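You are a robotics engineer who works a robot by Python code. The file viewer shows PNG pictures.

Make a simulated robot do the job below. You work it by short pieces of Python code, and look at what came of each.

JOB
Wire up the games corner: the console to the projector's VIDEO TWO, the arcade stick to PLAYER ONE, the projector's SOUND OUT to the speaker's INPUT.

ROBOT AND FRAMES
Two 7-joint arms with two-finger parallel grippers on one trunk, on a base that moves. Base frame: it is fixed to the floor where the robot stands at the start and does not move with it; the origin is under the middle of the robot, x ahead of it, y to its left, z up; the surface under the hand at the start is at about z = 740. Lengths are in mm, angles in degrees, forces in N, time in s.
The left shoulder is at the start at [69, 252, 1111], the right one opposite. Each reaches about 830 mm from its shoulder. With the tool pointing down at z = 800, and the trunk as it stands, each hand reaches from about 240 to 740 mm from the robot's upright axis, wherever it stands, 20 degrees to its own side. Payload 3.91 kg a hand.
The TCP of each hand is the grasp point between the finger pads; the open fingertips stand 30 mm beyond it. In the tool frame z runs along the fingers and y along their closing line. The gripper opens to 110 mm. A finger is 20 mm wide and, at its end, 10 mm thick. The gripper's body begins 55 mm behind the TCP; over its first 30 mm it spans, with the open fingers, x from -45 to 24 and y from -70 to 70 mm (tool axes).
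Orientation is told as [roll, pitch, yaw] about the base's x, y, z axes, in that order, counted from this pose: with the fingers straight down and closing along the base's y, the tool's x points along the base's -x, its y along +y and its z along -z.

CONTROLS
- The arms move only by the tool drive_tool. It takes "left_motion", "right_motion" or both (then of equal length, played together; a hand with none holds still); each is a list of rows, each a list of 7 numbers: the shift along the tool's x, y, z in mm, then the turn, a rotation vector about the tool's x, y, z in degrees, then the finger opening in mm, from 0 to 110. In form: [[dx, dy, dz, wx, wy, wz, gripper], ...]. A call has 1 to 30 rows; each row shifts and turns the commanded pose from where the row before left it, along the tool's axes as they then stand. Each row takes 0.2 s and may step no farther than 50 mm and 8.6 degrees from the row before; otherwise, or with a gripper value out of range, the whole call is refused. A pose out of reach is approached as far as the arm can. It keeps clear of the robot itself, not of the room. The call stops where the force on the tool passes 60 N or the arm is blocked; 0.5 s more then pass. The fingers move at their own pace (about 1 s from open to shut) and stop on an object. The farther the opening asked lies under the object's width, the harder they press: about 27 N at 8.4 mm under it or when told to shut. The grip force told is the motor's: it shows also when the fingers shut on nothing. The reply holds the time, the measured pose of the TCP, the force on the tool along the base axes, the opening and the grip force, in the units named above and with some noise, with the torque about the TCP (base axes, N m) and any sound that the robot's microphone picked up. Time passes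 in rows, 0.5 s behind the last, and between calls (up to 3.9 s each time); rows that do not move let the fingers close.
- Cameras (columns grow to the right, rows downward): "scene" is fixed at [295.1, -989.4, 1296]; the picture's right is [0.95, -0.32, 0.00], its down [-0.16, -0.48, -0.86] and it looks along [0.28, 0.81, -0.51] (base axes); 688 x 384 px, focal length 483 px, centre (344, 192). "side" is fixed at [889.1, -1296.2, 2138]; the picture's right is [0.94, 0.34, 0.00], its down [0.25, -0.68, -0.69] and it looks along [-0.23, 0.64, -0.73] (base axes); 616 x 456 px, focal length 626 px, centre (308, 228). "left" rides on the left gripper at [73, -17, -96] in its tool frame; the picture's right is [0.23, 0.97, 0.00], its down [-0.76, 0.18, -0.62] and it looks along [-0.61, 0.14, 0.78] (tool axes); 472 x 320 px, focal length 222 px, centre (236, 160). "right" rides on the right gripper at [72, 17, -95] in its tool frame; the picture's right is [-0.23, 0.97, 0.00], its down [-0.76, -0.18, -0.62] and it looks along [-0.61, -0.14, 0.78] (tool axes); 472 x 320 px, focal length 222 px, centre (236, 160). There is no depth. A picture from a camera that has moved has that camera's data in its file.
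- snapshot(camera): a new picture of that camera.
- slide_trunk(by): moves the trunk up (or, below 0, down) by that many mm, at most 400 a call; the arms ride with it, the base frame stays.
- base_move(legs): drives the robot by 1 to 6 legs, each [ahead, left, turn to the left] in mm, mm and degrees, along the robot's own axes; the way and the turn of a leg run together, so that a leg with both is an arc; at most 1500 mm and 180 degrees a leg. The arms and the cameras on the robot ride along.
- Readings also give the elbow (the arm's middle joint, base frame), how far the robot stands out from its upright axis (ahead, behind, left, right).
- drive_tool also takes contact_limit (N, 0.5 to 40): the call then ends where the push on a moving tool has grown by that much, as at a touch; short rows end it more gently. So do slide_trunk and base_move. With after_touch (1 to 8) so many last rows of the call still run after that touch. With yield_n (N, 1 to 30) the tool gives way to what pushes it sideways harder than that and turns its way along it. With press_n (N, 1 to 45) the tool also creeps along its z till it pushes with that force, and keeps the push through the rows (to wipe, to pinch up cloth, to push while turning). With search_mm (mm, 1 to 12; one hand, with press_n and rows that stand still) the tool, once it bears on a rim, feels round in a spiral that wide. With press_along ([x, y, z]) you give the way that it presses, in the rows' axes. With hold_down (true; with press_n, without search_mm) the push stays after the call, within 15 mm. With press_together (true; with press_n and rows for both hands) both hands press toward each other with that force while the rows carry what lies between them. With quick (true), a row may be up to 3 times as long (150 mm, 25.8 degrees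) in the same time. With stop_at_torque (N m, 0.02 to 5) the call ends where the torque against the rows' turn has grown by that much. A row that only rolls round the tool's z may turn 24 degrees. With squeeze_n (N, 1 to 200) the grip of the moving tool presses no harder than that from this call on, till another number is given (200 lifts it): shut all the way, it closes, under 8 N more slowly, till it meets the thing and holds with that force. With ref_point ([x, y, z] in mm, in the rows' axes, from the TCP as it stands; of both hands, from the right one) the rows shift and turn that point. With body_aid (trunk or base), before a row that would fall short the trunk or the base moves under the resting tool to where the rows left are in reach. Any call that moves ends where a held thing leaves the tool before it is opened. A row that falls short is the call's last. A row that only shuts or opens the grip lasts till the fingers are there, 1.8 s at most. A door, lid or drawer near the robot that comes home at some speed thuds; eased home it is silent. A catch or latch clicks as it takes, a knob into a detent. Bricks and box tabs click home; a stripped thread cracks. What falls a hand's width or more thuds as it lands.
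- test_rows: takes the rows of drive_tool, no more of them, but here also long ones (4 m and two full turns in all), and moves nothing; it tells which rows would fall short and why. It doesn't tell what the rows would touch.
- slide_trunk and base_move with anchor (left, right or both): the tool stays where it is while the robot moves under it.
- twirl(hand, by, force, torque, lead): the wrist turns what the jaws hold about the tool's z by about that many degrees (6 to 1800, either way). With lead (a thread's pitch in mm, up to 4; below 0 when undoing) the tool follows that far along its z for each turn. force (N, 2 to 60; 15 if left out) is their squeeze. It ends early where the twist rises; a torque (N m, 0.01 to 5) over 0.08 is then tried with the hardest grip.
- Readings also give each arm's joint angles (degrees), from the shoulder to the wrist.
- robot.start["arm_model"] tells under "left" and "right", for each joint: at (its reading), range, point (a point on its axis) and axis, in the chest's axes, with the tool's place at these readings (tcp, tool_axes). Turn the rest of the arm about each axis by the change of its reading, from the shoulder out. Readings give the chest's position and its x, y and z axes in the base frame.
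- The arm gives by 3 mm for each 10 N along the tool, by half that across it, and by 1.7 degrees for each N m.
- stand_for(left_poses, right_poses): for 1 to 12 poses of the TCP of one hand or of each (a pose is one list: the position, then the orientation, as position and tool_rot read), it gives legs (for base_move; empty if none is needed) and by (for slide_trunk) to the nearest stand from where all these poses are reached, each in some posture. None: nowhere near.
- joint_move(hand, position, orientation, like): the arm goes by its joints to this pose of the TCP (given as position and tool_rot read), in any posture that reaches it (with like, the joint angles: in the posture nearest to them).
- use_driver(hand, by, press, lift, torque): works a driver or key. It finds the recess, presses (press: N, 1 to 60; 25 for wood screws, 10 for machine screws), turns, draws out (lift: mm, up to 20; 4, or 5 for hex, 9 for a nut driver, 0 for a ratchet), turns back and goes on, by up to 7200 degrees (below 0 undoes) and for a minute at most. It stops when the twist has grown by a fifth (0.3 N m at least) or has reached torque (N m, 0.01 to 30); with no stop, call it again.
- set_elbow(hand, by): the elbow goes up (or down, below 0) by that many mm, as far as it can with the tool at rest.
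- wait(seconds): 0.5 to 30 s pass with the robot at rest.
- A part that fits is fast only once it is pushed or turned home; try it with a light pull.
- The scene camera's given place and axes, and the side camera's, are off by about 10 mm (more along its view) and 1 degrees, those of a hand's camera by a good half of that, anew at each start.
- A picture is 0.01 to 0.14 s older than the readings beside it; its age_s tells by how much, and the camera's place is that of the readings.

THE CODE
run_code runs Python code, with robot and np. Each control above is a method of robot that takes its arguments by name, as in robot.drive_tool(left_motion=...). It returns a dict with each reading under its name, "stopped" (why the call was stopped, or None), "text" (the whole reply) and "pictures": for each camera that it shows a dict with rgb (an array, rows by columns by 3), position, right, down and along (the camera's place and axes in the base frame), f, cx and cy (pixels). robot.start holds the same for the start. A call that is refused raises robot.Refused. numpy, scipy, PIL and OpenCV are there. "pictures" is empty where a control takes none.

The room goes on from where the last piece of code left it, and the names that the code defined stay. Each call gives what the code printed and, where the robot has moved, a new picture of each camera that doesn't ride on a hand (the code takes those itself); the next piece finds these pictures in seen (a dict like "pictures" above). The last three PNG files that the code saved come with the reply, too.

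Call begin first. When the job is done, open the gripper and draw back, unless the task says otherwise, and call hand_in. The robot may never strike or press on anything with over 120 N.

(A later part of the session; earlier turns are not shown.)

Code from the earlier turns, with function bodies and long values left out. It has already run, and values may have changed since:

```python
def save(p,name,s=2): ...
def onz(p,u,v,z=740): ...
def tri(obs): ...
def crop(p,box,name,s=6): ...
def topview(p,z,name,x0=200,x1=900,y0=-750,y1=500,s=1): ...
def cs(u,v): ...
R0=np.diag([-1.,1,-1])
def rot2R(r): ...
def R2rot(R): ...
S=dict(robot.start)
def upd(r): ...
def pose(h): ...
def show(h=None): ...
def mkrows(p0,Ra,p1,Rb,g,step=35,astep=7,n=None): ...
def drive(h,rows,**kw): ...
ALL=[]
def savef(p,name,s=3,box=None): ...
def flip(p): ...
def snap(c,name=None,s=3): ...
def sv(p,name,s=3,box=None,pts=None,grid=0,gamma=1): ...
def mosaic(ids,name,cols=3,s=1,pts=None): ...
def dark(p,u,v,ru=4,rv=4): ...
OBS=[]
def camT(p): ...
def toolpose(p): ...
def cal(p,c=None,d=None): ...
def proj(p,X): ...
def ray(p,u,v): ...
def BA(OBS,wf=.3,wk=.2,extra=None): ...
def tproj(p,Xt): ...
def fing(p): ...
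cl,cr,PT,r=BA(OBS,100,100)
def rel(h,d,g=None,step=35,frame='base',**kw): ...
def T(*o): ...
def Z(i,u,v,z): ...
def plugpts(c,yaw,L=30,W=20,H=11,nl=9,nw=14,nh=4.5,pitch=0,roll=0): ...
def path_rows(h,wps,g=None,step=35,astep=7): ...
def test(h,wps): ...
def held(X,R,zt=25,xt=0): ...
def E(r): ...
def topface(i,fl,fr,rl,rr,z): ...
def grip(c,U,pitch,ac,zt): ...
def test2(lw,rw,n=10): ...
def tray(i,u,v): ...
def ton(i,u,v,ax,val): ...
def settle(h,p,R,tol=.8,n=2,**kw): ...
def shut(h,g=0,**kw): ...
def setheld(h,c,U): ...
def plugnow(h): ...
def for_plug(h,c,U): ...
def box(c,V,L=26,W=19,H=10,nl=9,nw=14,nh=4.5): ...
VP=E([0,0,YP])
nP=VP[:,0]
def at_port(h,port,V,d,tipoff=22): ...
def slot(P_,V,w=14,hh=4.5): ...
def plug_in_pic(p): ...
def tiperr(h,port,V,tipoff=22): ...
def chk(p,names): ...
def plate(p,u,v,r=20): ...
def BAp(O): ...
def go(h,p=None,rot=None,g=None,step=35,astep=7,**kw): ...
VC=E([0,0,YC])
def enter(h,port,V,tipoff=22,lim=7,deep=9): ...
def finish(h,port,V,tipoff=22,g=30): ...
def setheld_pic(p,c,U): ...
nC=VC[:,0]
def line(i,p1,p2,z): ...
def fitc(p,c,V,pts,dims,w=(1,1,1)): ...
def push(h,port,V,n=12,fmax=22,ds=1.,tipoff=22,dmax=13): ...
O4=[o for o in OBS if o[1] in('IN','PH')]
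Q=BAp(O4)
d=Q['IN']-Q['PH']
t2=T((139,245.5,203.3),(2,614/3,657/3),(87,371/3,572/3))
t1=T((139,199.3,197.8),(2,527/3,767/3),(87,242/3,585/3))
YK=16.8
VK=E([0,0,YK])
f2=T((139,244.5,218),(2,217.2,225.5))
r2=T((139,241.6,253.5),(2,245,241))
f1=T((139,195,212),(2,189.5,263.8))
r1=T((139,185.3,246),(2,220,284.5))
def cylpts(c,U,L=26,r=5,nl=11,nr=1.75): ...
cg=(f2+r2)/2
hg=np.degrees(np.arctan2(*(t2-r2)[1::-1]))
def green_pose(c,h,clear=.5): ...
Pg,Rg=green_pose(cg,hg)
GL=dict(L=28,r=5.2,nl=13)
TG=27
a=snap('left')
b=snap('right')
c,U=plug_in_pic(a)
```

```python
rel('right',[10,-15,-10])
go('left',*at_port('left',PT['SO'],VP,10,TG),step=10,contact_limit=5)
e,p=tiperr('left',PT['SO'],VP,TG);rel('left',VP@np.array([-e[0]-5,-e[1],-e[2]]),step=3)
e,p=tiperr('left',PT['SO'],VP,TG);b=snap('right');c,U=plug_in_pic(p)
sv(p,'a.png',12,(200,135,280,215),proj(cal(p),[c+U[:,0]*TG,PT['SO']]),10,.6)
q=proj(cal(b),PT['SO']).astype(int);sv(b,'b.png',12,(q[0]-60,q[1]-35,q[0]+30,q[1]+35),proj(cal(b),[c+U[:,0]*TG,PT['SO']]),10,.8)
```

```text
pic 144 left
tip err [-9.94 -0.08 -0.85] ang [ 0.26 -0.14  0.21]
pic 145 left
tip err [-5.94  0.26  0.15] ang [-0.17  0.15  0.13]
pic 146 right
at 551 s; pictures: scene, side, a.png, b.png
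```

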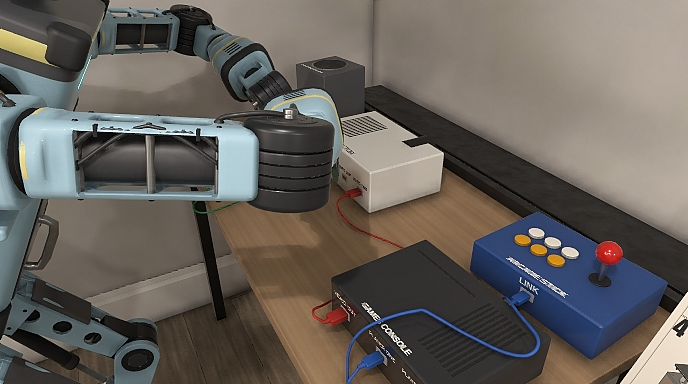

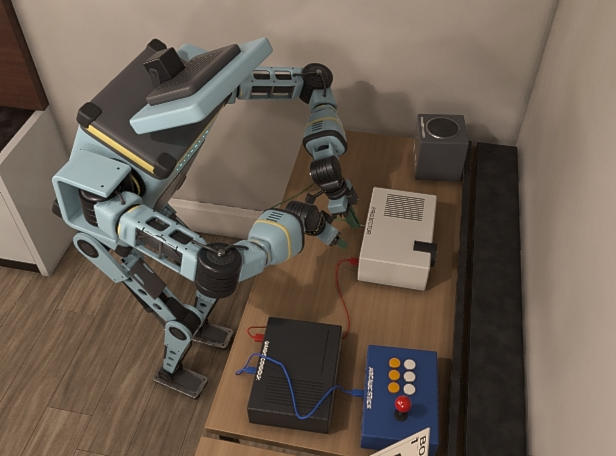

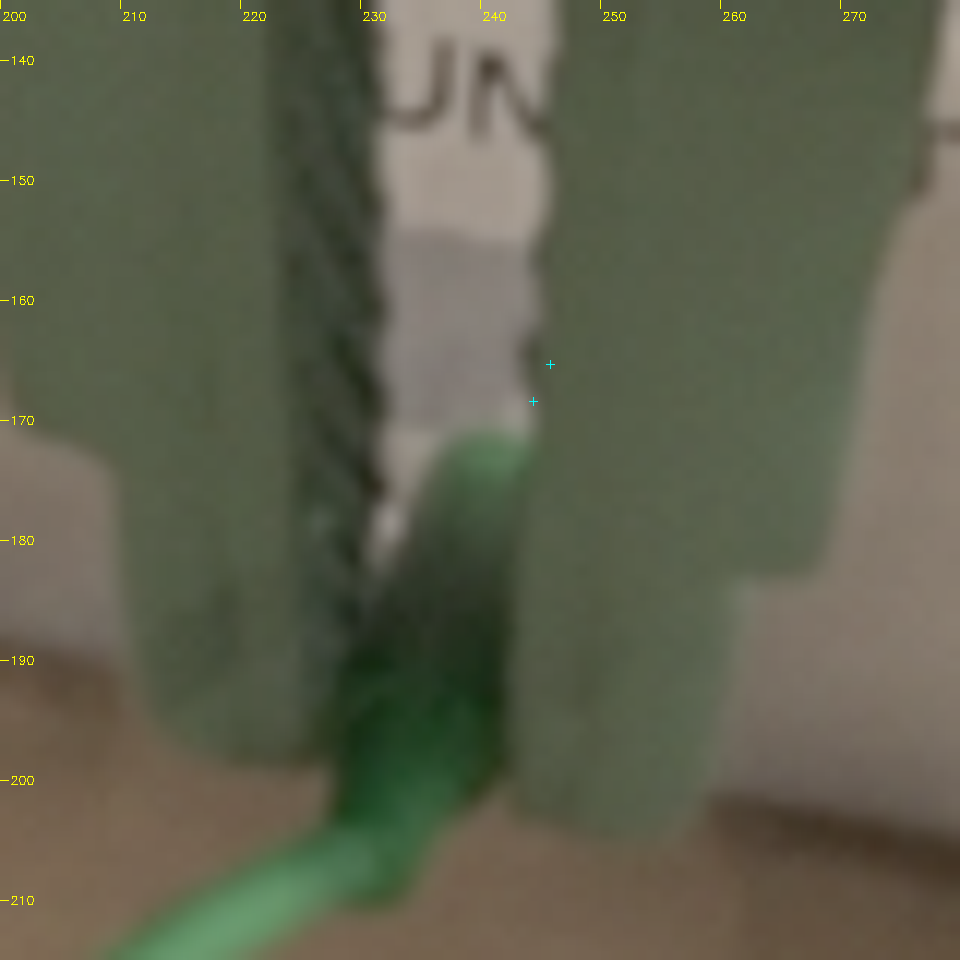

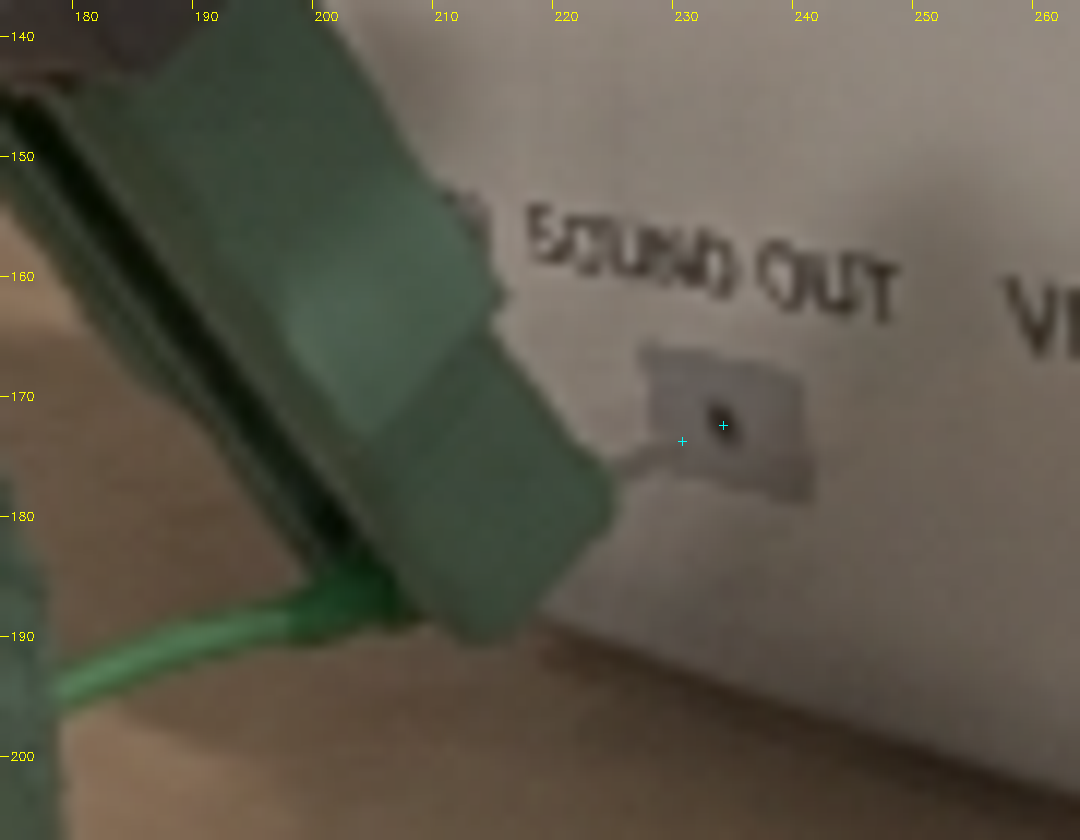

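```python
rel('left',VP@np.array([2,-.2,.5]))
r=rel('left',nP*14,step=.7,contact_limit=6);print([l for l in r['text'].split('\n') if 'heard' in l]);e,p=tiperr('left',PT['SO'],VP,TG);print(VP.T@np.array(S['left_contact_force']))
if e[0]>2: push('left',PT['SO'],VP,n=18,fmax=14,tipoff=TG,dmax=16)
b=snap('right');e,p=tiperr('left',PT['SO'],VP,TG);c,U=plug_in_pic(p)
q=proj(cal(b),PT['SO']).astype(int);sv(b,'b.png',12,(q[0]-60,q[1]-35,q[0]+30,q[1]+35),None,10,.8)
sv(p,'a.png',12,(200,135,280,215),proj(cal(p),[c+U[:,0]*TG,PT['SO']]),10,.6)
```

```text
[]
pic 147 left
tip err [ 8.8  -0.07  0.25] ang [-0.08  0.27  0.19]
[-5.5   1.81  2.1 ]
0 e [ 8.98 -0.4   0.49] F [-6.3   1.83  2.3 ] T [0.07 0.04 0.07] []
1 e [ 9.05  0.09 -0.31] F [-6.63  2.38  3.1 ] T [0.07 0.09 0.07] []
2 e [10.05 -0.58  0.89] F [-8.3   2.01  3.3 ] T [0.01 0.12 0.11] []
3 e [10.13 -0.59  0.86] F [-8.71  1.27  2.3 ] T [0.06 0.19 0.08] []
4 e [ 9.38  0.04 -0.11] F [-10.25   3.21   0.9 ] T [0.02 0.23 0.12] []
5 e [ 9.73  0.03 -0.14] F [-12.85   1.97   3.2 ] T [0.08 0.16 0.08] []
6 e [13.48  0.58 -1.06] F [-8.9  2.   2.6] T [0.08 0.13 0.07] ['heard: snap']
7 e [13.88  0.52 -1.06] F [-8.44  1.73  2.4 ] T [0.02 0.1  0.1 ] []
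8 e [14.04  0.04  0.24] F [-10.21   2.09   2.3 ] T [0.05 0.13 0.06] []
9 e [14.04  0.1   0.19] F [-13.83   2.21   1.5 ] T [0.   0.22 0.08] []
10 e [13.98  0.08  0.21] F [-15.14   2.91   2.2 ] T [0.05 0.21 0.13] []
pic 148 right
pic 149 left
tip err [14.46 -0.15 -0.37] ang [0.05 0.87 0.14]
at 565 s; pictures: scene, side, b.png, a.png
```

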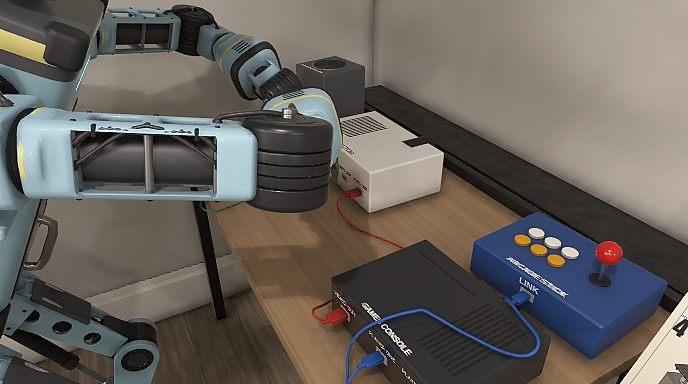

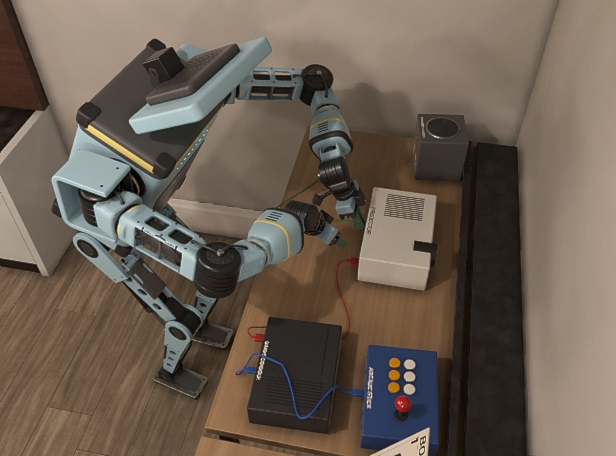

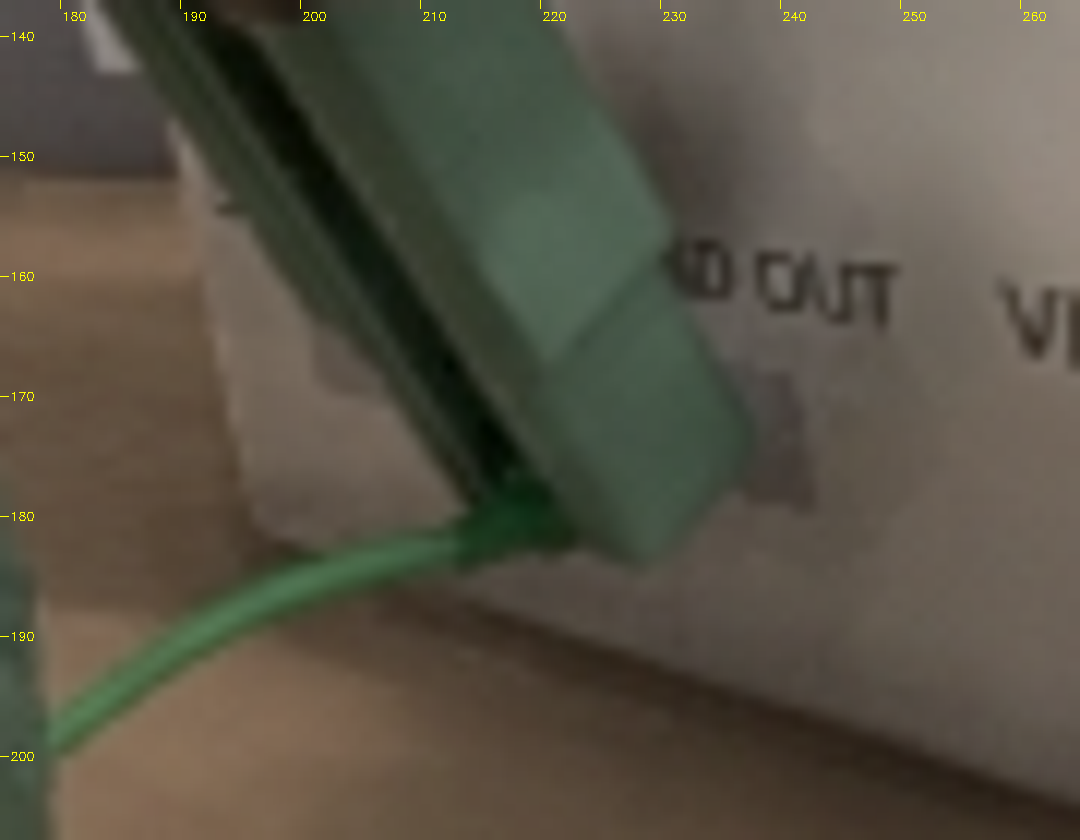

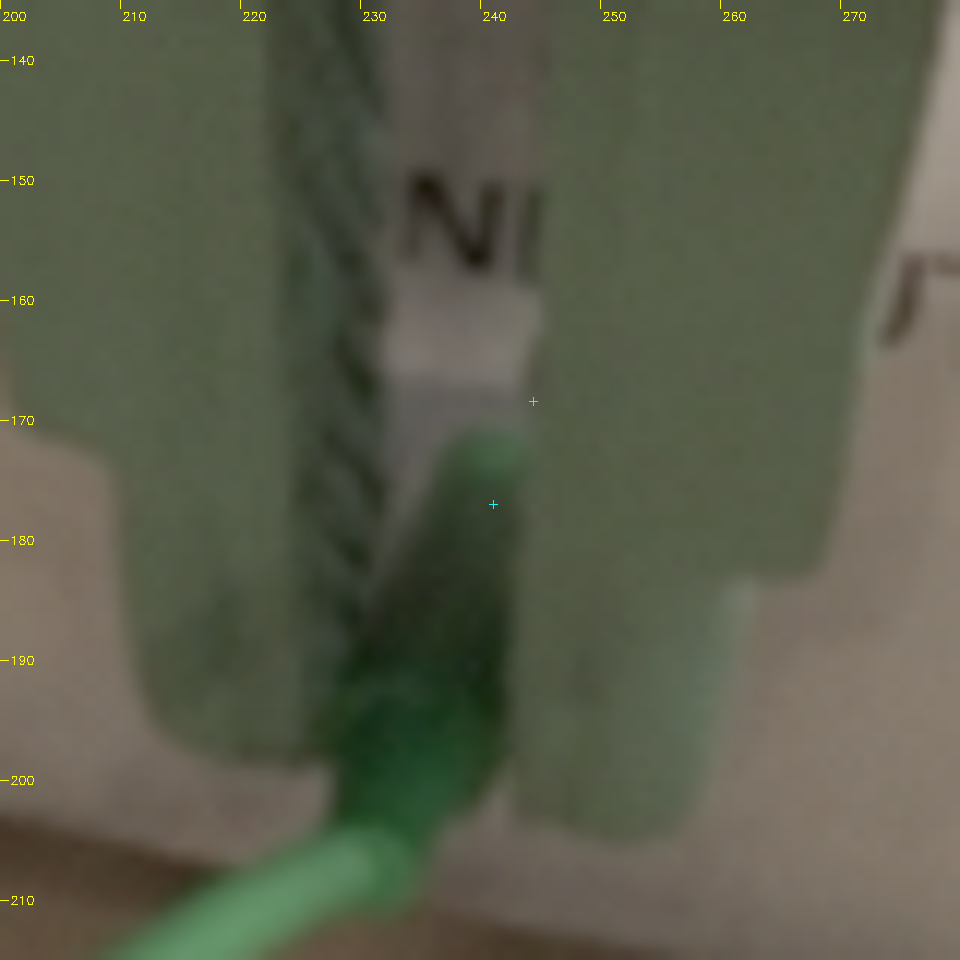

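```python
finish('left',PT['SO'],VP,TG,g=22)
b=snap('right');q=proj(cal(b),PT['SO']).astype(int);sv(b,'b.png',9,(q[0]-70,q[1]-45,q[0]+50,q[1]+45),None,10,.8)
rel('right',[-10,-60,60]);go('right',[450,-400,950],[0,-10,10])
go('left',[490,60,870],[0,-15,40],g=60);go('left',[410,180,810],[0,-5,78]);upd(robot.wait(seconds=.5));a=snap('left');sv(a,'a.png',8,(170,150,310,280),None,10,.6)
```

```text
pull
0 e [14.03  0.22  0.19] F [-12.24   1.98   2.1 ] T [0.06 0.21 0.09] []
1 e [14.07  0.08  0.26] F [-9.    2.02  1.4 ] T [0.09 0.18 0.06] []
2 e [14.07  0.08  0.16] F [-10.15   2.49   1.9 ] T [0.04 0.18 0.07] []
3 e [14.02  0.09  0.24] F [-6.92  2.42  0.6 ] T [0.05 0.12 0.11] []
4 e [14.07  0.13  0.26] F [-3.24 -0.03 -0.5 ] T [0.02 0.11 0.01] []
5 e [14.1   0.11  0.34] F [-1.88  2.39 -0.2 ] T [0.04 0.05 0.05] []
6 e [14.06  0.22  0.31] F [ 0.19  0.58 -0.2 ] T [0.04 0.02 0.05] []
7 e [14.15  0.11  0.41] F [ 1.25  1.64 -1.5 ] T [0.06 0.01 0.06] []
8 e [14.04  0.13  0.37] F [ 2.96  3.01 -0.1 ] T [ 0.05 -0.07  0.16] []
reseat
0 e [13.97  0.08  0.21] F [ 2.61  1.95 -0.3 ] T [ 0.09 -0.03  0.11] []
left gap 21.7 gf 0.1
pic 150 right
pic 151 left
at 581 s; pictures: scene, side, b.png, a.png
```

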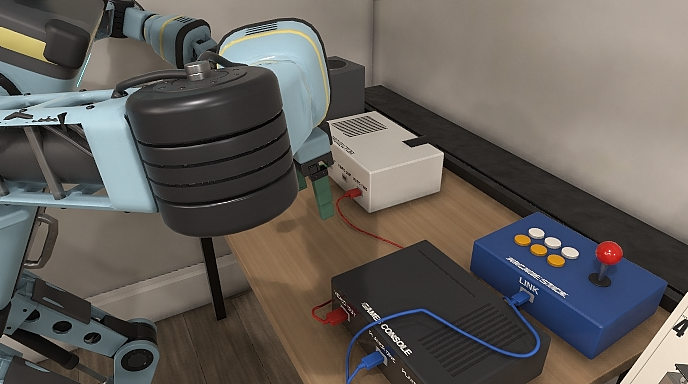

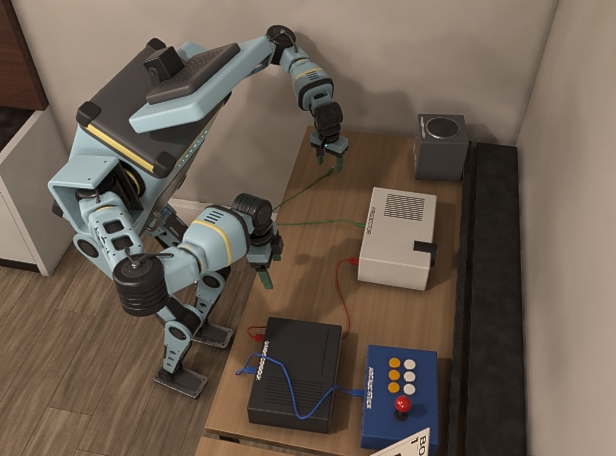

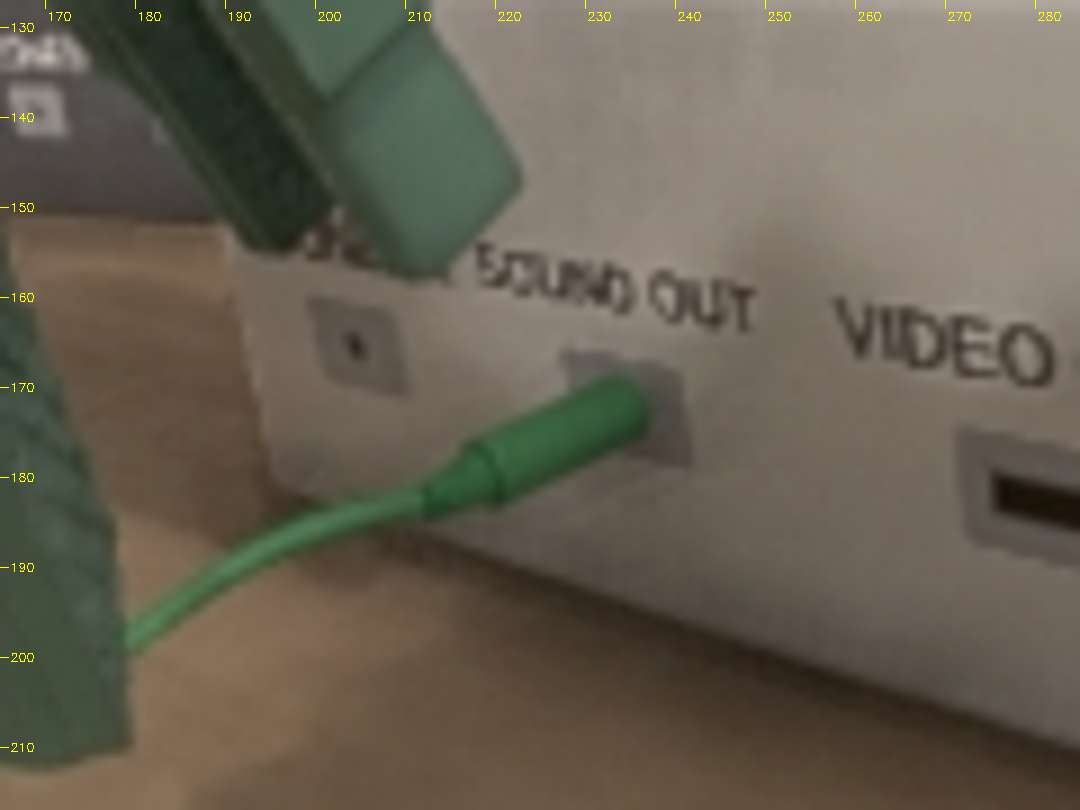

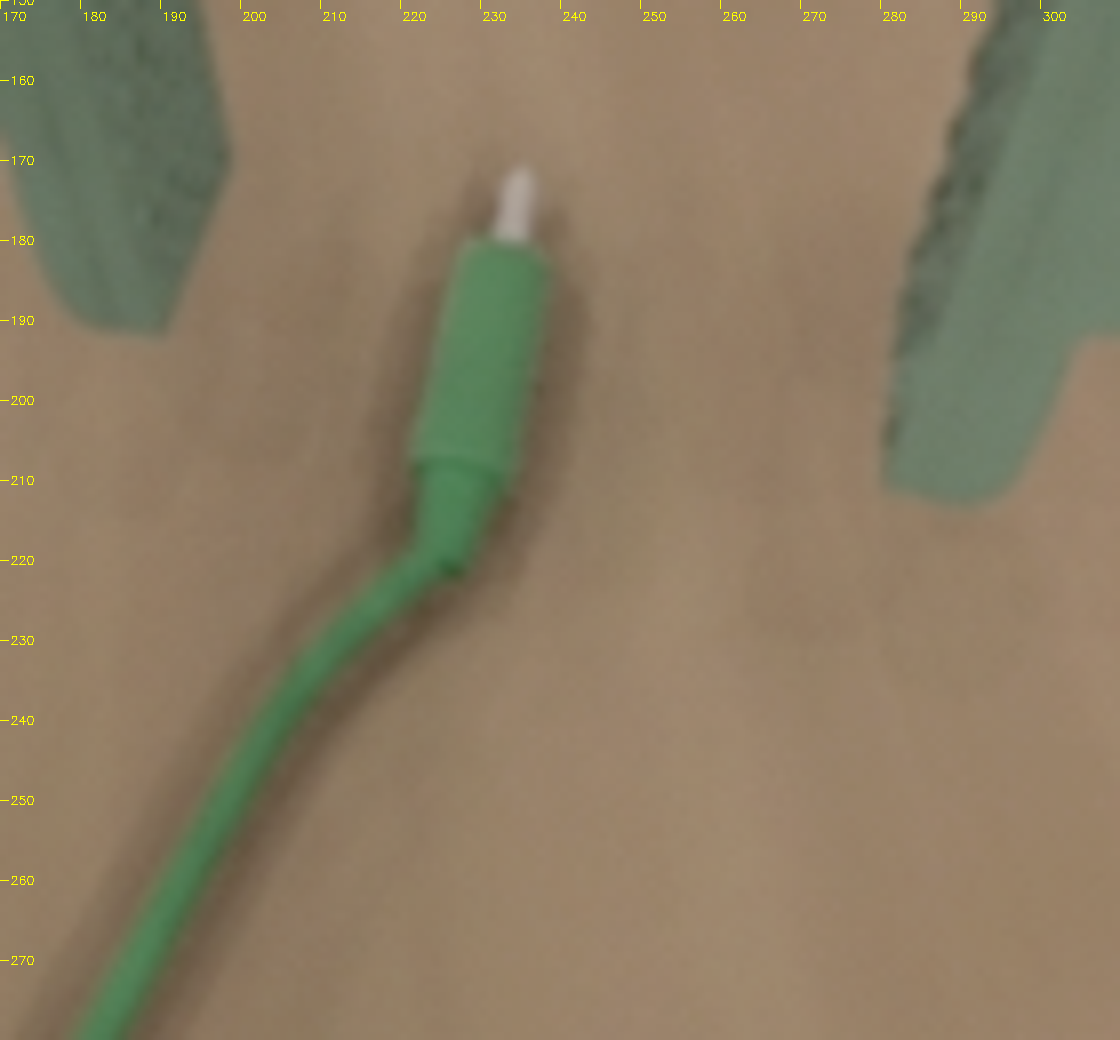

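```python
t1=Z(151,235.3,170.8,745.5);f1=Z(151,232.8,183.5,745.3);r1=Z(151,227.5,210.5,745.3);print(t1,f1,r1,np.linalg.norm(f1-r1))
cg=(f1+r1)/2;cg[2]=745.2;hg=np.degrees(np.arctan2(*(t1-r1)[1::-1]));print(cg,hg)
Pg,Rg=green_pose(cg,hg)
test('left',[(Pg,Rg),for_plug('left',[560,258,800],VK),at_port('left',PT['IN'],VK,-22,TG)])
go('left',Pg+[0,0,25],Rg,g=24);settle('left',Pg+[0,0,25],Rg,n=1);go('left',Pg+[0,0,4],Rg,step=5,contact_limit=4)
rel('left',[0,0,-7],step=.7,contact_limit=3);upd(robot.wait(seconds=.5));show('left');print(Pg)
a=snap('left');sv(a,'a.png',9,(180,130,300,230),proj(cal(a),cylpts(cg,E([0,0,hg]),**GL)),10,.6)
```

```text
[408.37 228.92 745.5 ] [406.35 213.77 745.3 ] [402.67 185.77 745.3 ] 28.23942703570983
[404.51 199.77 745.2 ] 82.47361746119402
5 every row is in reach
STOP: stopped in row 10 (left hand): the force on the tool changed by as much as was asked; the commanded pose now lies on the row's line, as far along as the tool got
left p [402.6, 185.1, 771.3] r [-0.1, -25.3, 82.3] F [-0.2, -0.8, 0.8] T [0.0, 0.03, 0.0] gap 23.8 gf 0.1 elb [213.9, 327.9, 1059.8] q [100.2, 69.0, -101.2, 120.7, -127.4, 89.1, -37.6]
t 587.3 stopped None
[402.53 184.78 771.92]
pic 152 left
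at 587 s; pictures: scene, side, a.png
```

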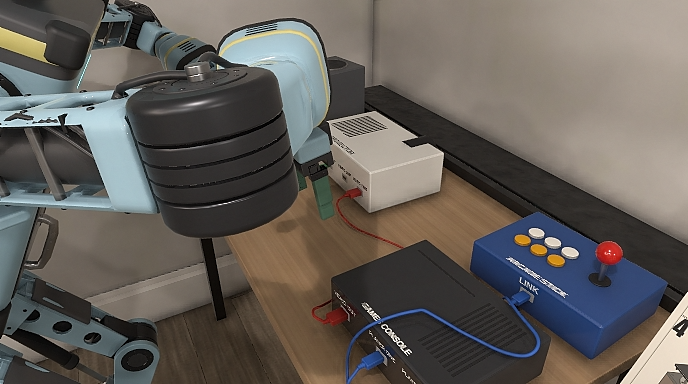

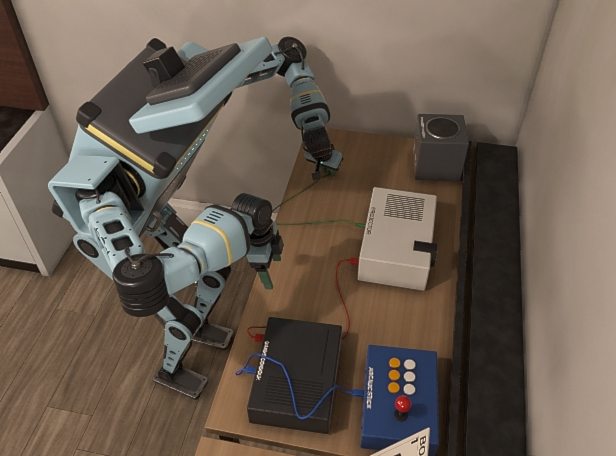

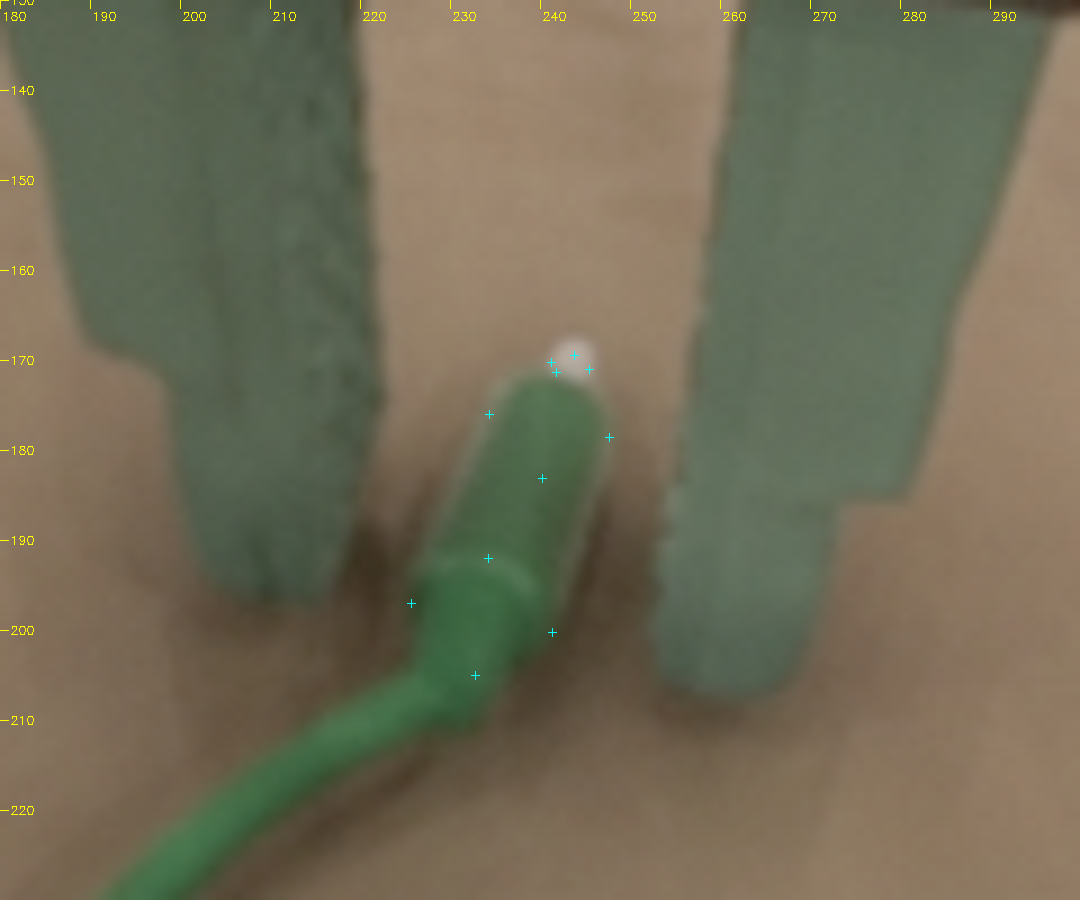

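```python
setheld_pic(a,cg,E([0,0,hg]));shut('left');rel('left',[0,0,45],step=10)
go('left',*for_plug('left',[500,225,805],E([0,0,45])),step=20)
go('left',*at_port('left',PT['IN'],VK,40,TG),step=20)
upd(robot.wait(seconds=.5));a=snap('left');chk(a,['PH'])
go('left',*at_port('left',PT['IN'],VK,11,TG),step=10,contact_limit=5)
e,p=tiperr('left',PT['IN'],VK,TG);rel('left',VK@np.array([-e[0]-6,-e[1],-e[2]+.4]),step=3)
e,p=tiperr('left',PT['IN'],VK,TG);c,U=plug_in_pic(p);chk(p,['PH']);show('left')
sv(p,'a.png',12,(200,135,280,215),proj(cal(p),[c+U[:,0]*TG,PT['IN']]),10,.6);sv(p,'b.png',3,gamma=.7)
```

```text
held [-3.18  0.   30.5 ]
left gap 9.4 gf 27.0
pic 153 left
PH [182.41 139.25] [-0.43  0.78]
pic 154 left
tip err [-10.91   1.17  -0.68] ang [ 0.02  0.21 -0.  ]
pic 155 left
tip err [-6.02  0.29  1.1 ] ang [0.06 0.21 0.  ]
PH [167.12 153.24] [-0.58 -0.2 ]
left p [621.8, 277.3, 805.4] r [0.0, -25.1, 16.6] F [-0.3, -0.3, 0.5] T [0.05, 0.04, 0.0] gap 9.4 gf 27.4 elb [254.6, 308.7, 1073.5] q [107.7, 62.0, -97.2, 76.9, -108.2, 52.1, -139.1]
t 596.5 stopped None
at 597 s; pictures: scene, side, a.png, b.png
```

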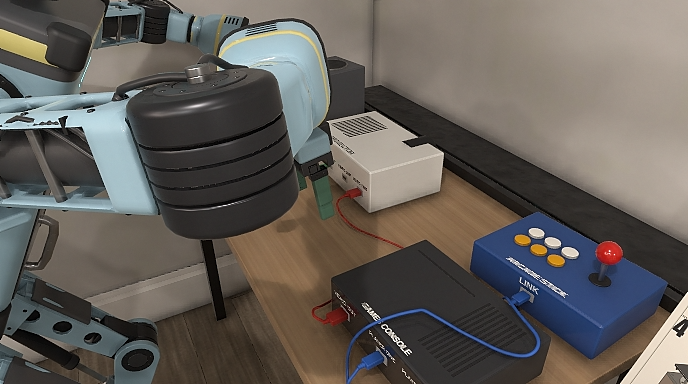

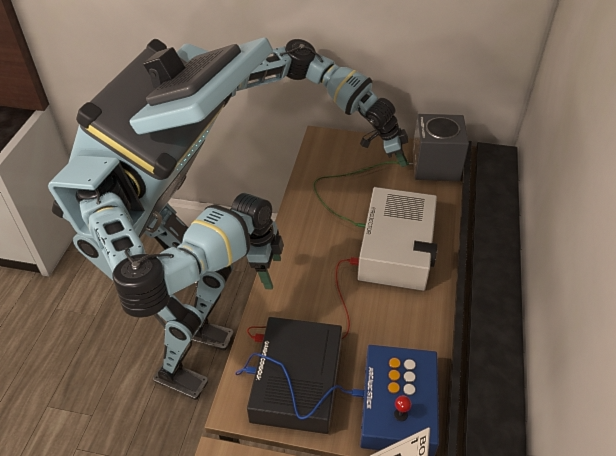

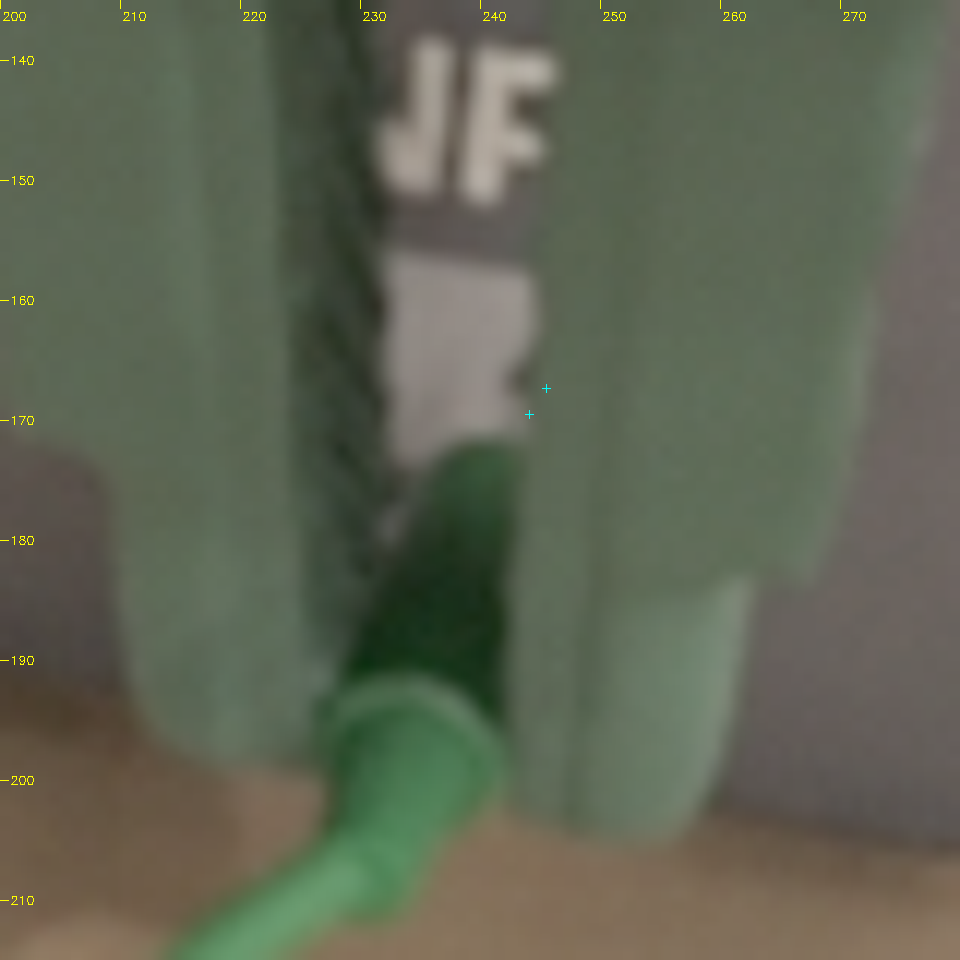

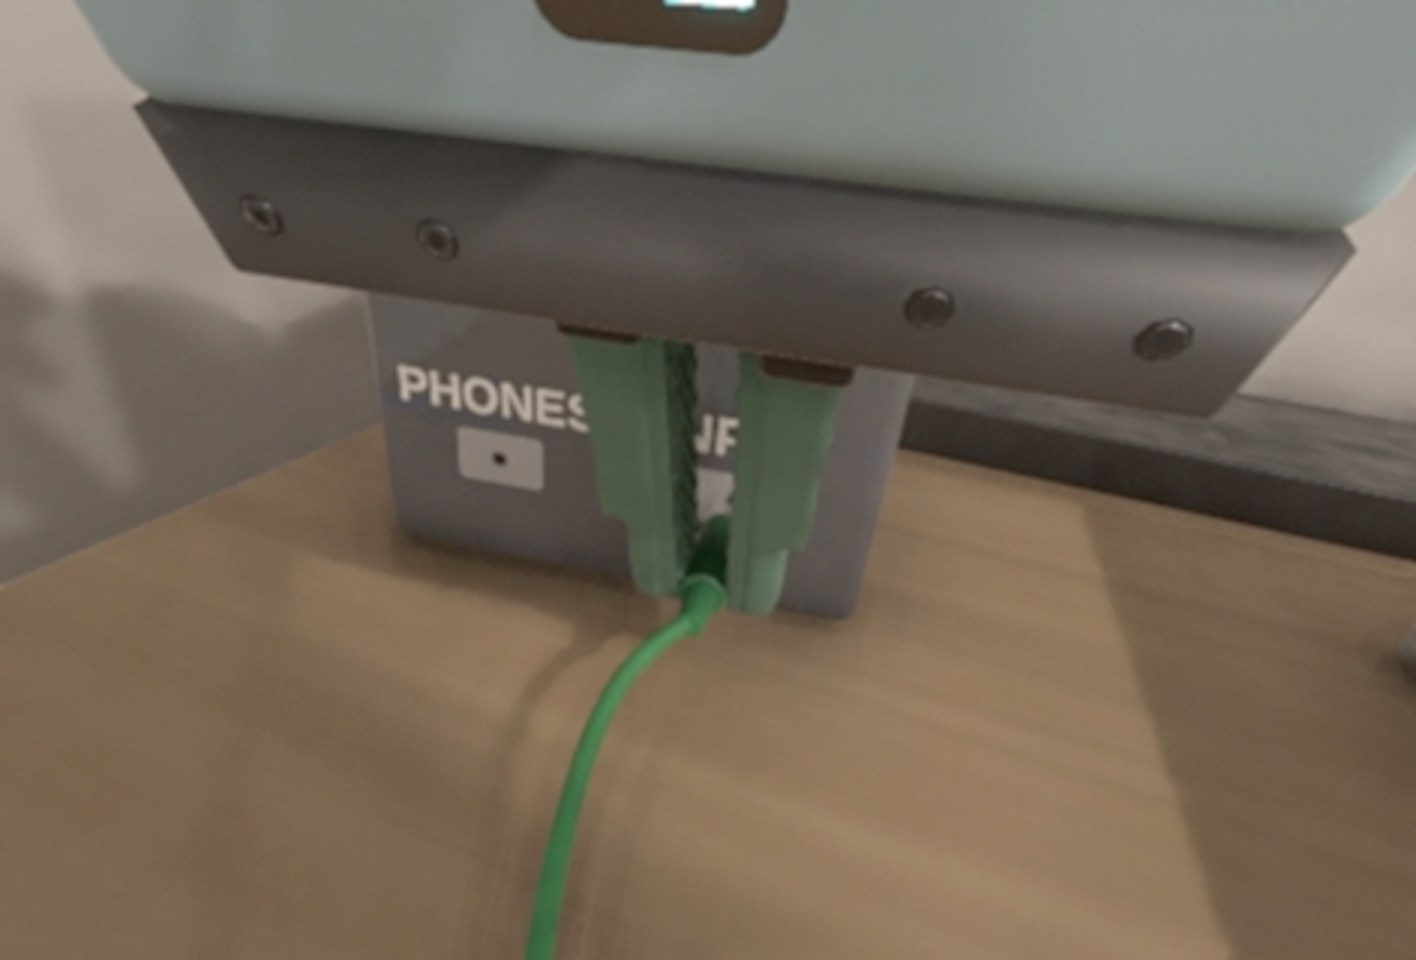

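```python
rel('left',VK@np.array([2,.2,-.7]))
r=rel('left',VK[:,0]*12,step=.7,contact_limit=6);print([l for l in r['text'].split('\n') if 'heard' in l]);e,p=tiperr('left',PT['IN'],VK,TG);print(VK.T@np.array(S['left_contact_force']));chk(p,['PH'])
if e[0]>2: push('left',PT['IN'],VK,n=18,fmax=13.5,tipoff=TG,dmax=16.5)
e,p=tiperr('left',PT['IN'],VK,TG);chk(p,['PH']);c,U=plug_in_pic(p)
sv(p,'a.png',12,(200,135,280,215),proj(cal(p),[c+U[:,0]*TG,PT['IN']]),10,.6)
```

```text
[]
pic 156 left
tip err [7.   1.03 0.37] ang [0.15 0.41 0.18]
[-2.3   0.69  0.1 ]
PH [160.63 158.93] [-1.28 -1.05]
0 e [ 7.91 -0.38 -0.11] F [-3.84  0.43 -0.6 ] T [0.01 0.06 0.03] []
1 e [ 8.22 -0.45 -0.01] F [-5.53  0.73  0.7 ] T [0.07 0.13 0.01] []
2 e [ 7.69  0.16 -0.98] F [-7.16  0.49  1.  ] T [0.02 0.18 0.05] []
3 e [ 8.22  0.13 -0.98] F [-8.39  0.24  1.2 ] T [0.02 0.19 0.03] []
4 e [ 9.5   0.36 -0.65] F [-9.09  1.39  0.4 ] T [-0.02  0.22  0.03] []
5 e [ 9.88  0.25 -0.65] F [-10.51   1.19   0.6 ] T [0.02 0.24 0.01] []
6 e [10.37  0.29 -0.03] F [-11.09   1.68   1.5 ] T [-0.    0.24  0.06] []
7 e [10.88  0.46 -0.33] F [-10.98   2.38   0.3 ] T [0.04 0.3  0.03] []
8 e [12.84  0.17 -0.83] F [-8.1   0.15 -0.8 ] T [0.03 0.28 0.03] []
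9 e [14.19  0.81 -0.83] F [-9.03  0.53  0.3 ] T [0.   0.25 0.03] ['heard: snap']
10 e [14.23  0.86 -0.8 ] F [-10.74   0.42  -0.7 ] T [-0.    0.3   0.04] []
11 e [14.22  0.92 -0.92] F [-14.66   0.56   0.  ] T [-0.    0.37  0.03] []
pic 157 left
tip err [14.03  0.48 -1.26] ang [0.2  1.29 0.1 ]
PH [155.45 161.12] [-0.76  0.14]
at 610 s; pictures: scene, side, a.png
```

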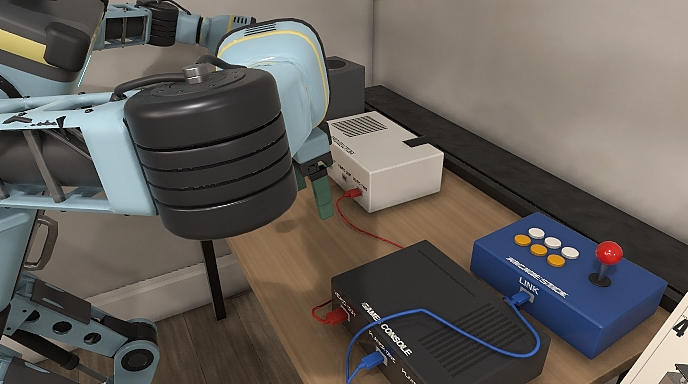

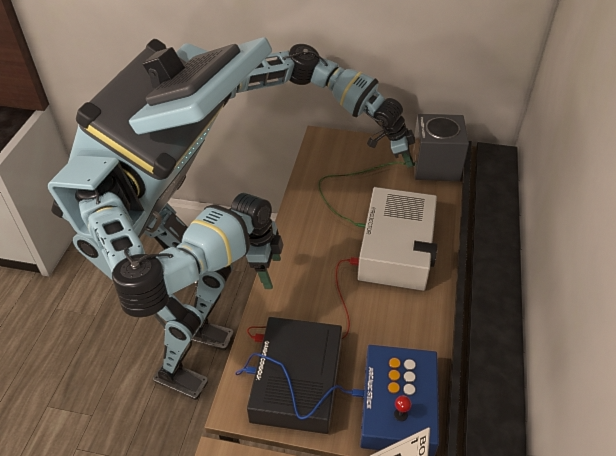

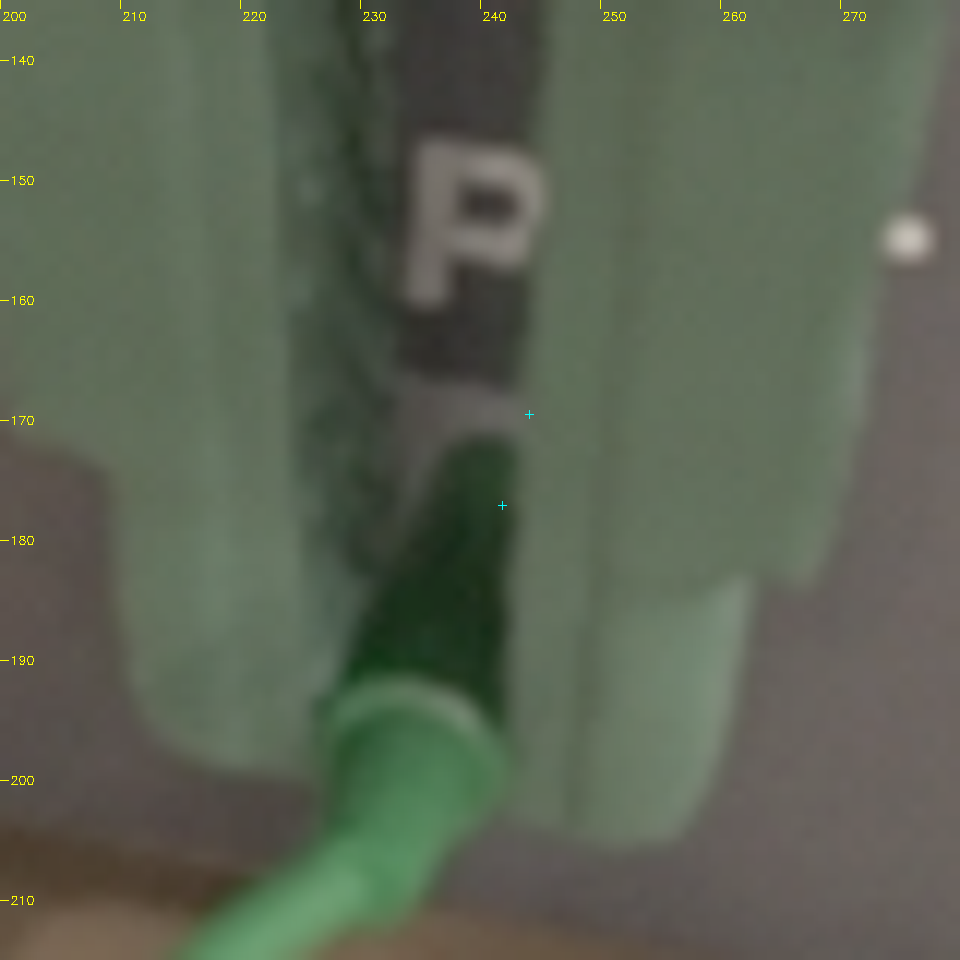

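```python
print('pull');push('left',PT['IN'],VK,n=12,fmax=2.5,ds=-1,tipoff=TG)
print('reseat');push('left',PT['IN'],VK,n=6,fmax=3.5,ds=1,tipoff=TG,dmax=16.5)
shut('left',22);rel('left',[0,0,-55],frame='tool',step=6,contact_limit=5)
ids=[]
go('left',[600,235,850],[0,-20,55],g=110);upd(robot.wait(seconds=.5));ids.append(snap('left')['id'])
go('left',[500,150,900],[0,-20,20]);go('left',[520,-60,870],[0,-20,8]);upd(robot.wait(seconds=.5));ids.append(snap('left')['id'])
go('left',[450,20,1020],[0,-10,5])
go('right',[400,-480,900],[0,-15,12],g=110);go('right',[410,-560,885],[0,-15,12]);upd(robot.wait(seconds=.5));ids.append(snap('right')['id'])
for i,n in zip(ids,'abc'): sv(ALL[i],n+'.png',3,gamma=.75)
p=ALL[ids[2]];q=proj(cal(p),PT['P2']-38*nC);print(q,plate(p,*q));
o,d=ray(cal(p),*plate(p,*q));X=o+d*(777.8-o[2])/d[2];print('console shift',VC.T@(X-PT['P2']))
```

```text
pull
0 e [14.28  0.75 -0.88] F [-11.47   0.75  -0.9 ] T [ 0.04  0.33 -0.01] []
1 e [14.26  0.81 -0.8 ] F [-8.81 -0.47 -1.4 ] T [0.   0.32 0.08] []
2 e [14.23  0.78 -0.9 ] F [-7.08  2.14 -0.7 ] T [0.04 0.25 0.02] []
3 e [14.28  0.74 -0.68] F [-5.78  0.91 -1.9 ] T [0.   0.21 0.07] []
4 e [14.32  0.69 -0.56] F [-0.57  2.26 -2.5 ] T [-0.    0.09  0.08] []
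5 e [14.32  0.69 -0.46] F [-0.81 -0.28 -2.5 ] T [-0.02  0.08  0.02] []
6 e [14.32  0.87 -0.41] F [ 3.33  0.98 -2.8 ] T [0.01 0.03 0.02] []
reseat
0 e [14.24  0.85 -0.38] F [ 1.84  0.91 -2.2 ] T [0.01 0.02 0.07] []
1 e [14.23  0.87 -0.36] F [-0.44  0.97 -3.6 ] T [-0.01  0.03  0.07] []
2 e [14.23  0.84 -0.51] F [-1.96  1.11 -2.1 ] T [0.02 0.06 0.02] []
3 e [14.25  0.72 -0.48] F [-3.67  2.36 -1.6 ] T [0.04 0.12 0.05] []
left gap 22.4 gf 0.0
pic 158 left
pic 159 left
pic 160 right
[325.51 178.18] (np.float64(324.585912509726), np.float64(178.35769862539985))
console shift [-37.83   1.11  -0.15]
at 632 s; pictures: scene, side, a.png, b.png, c.png
```

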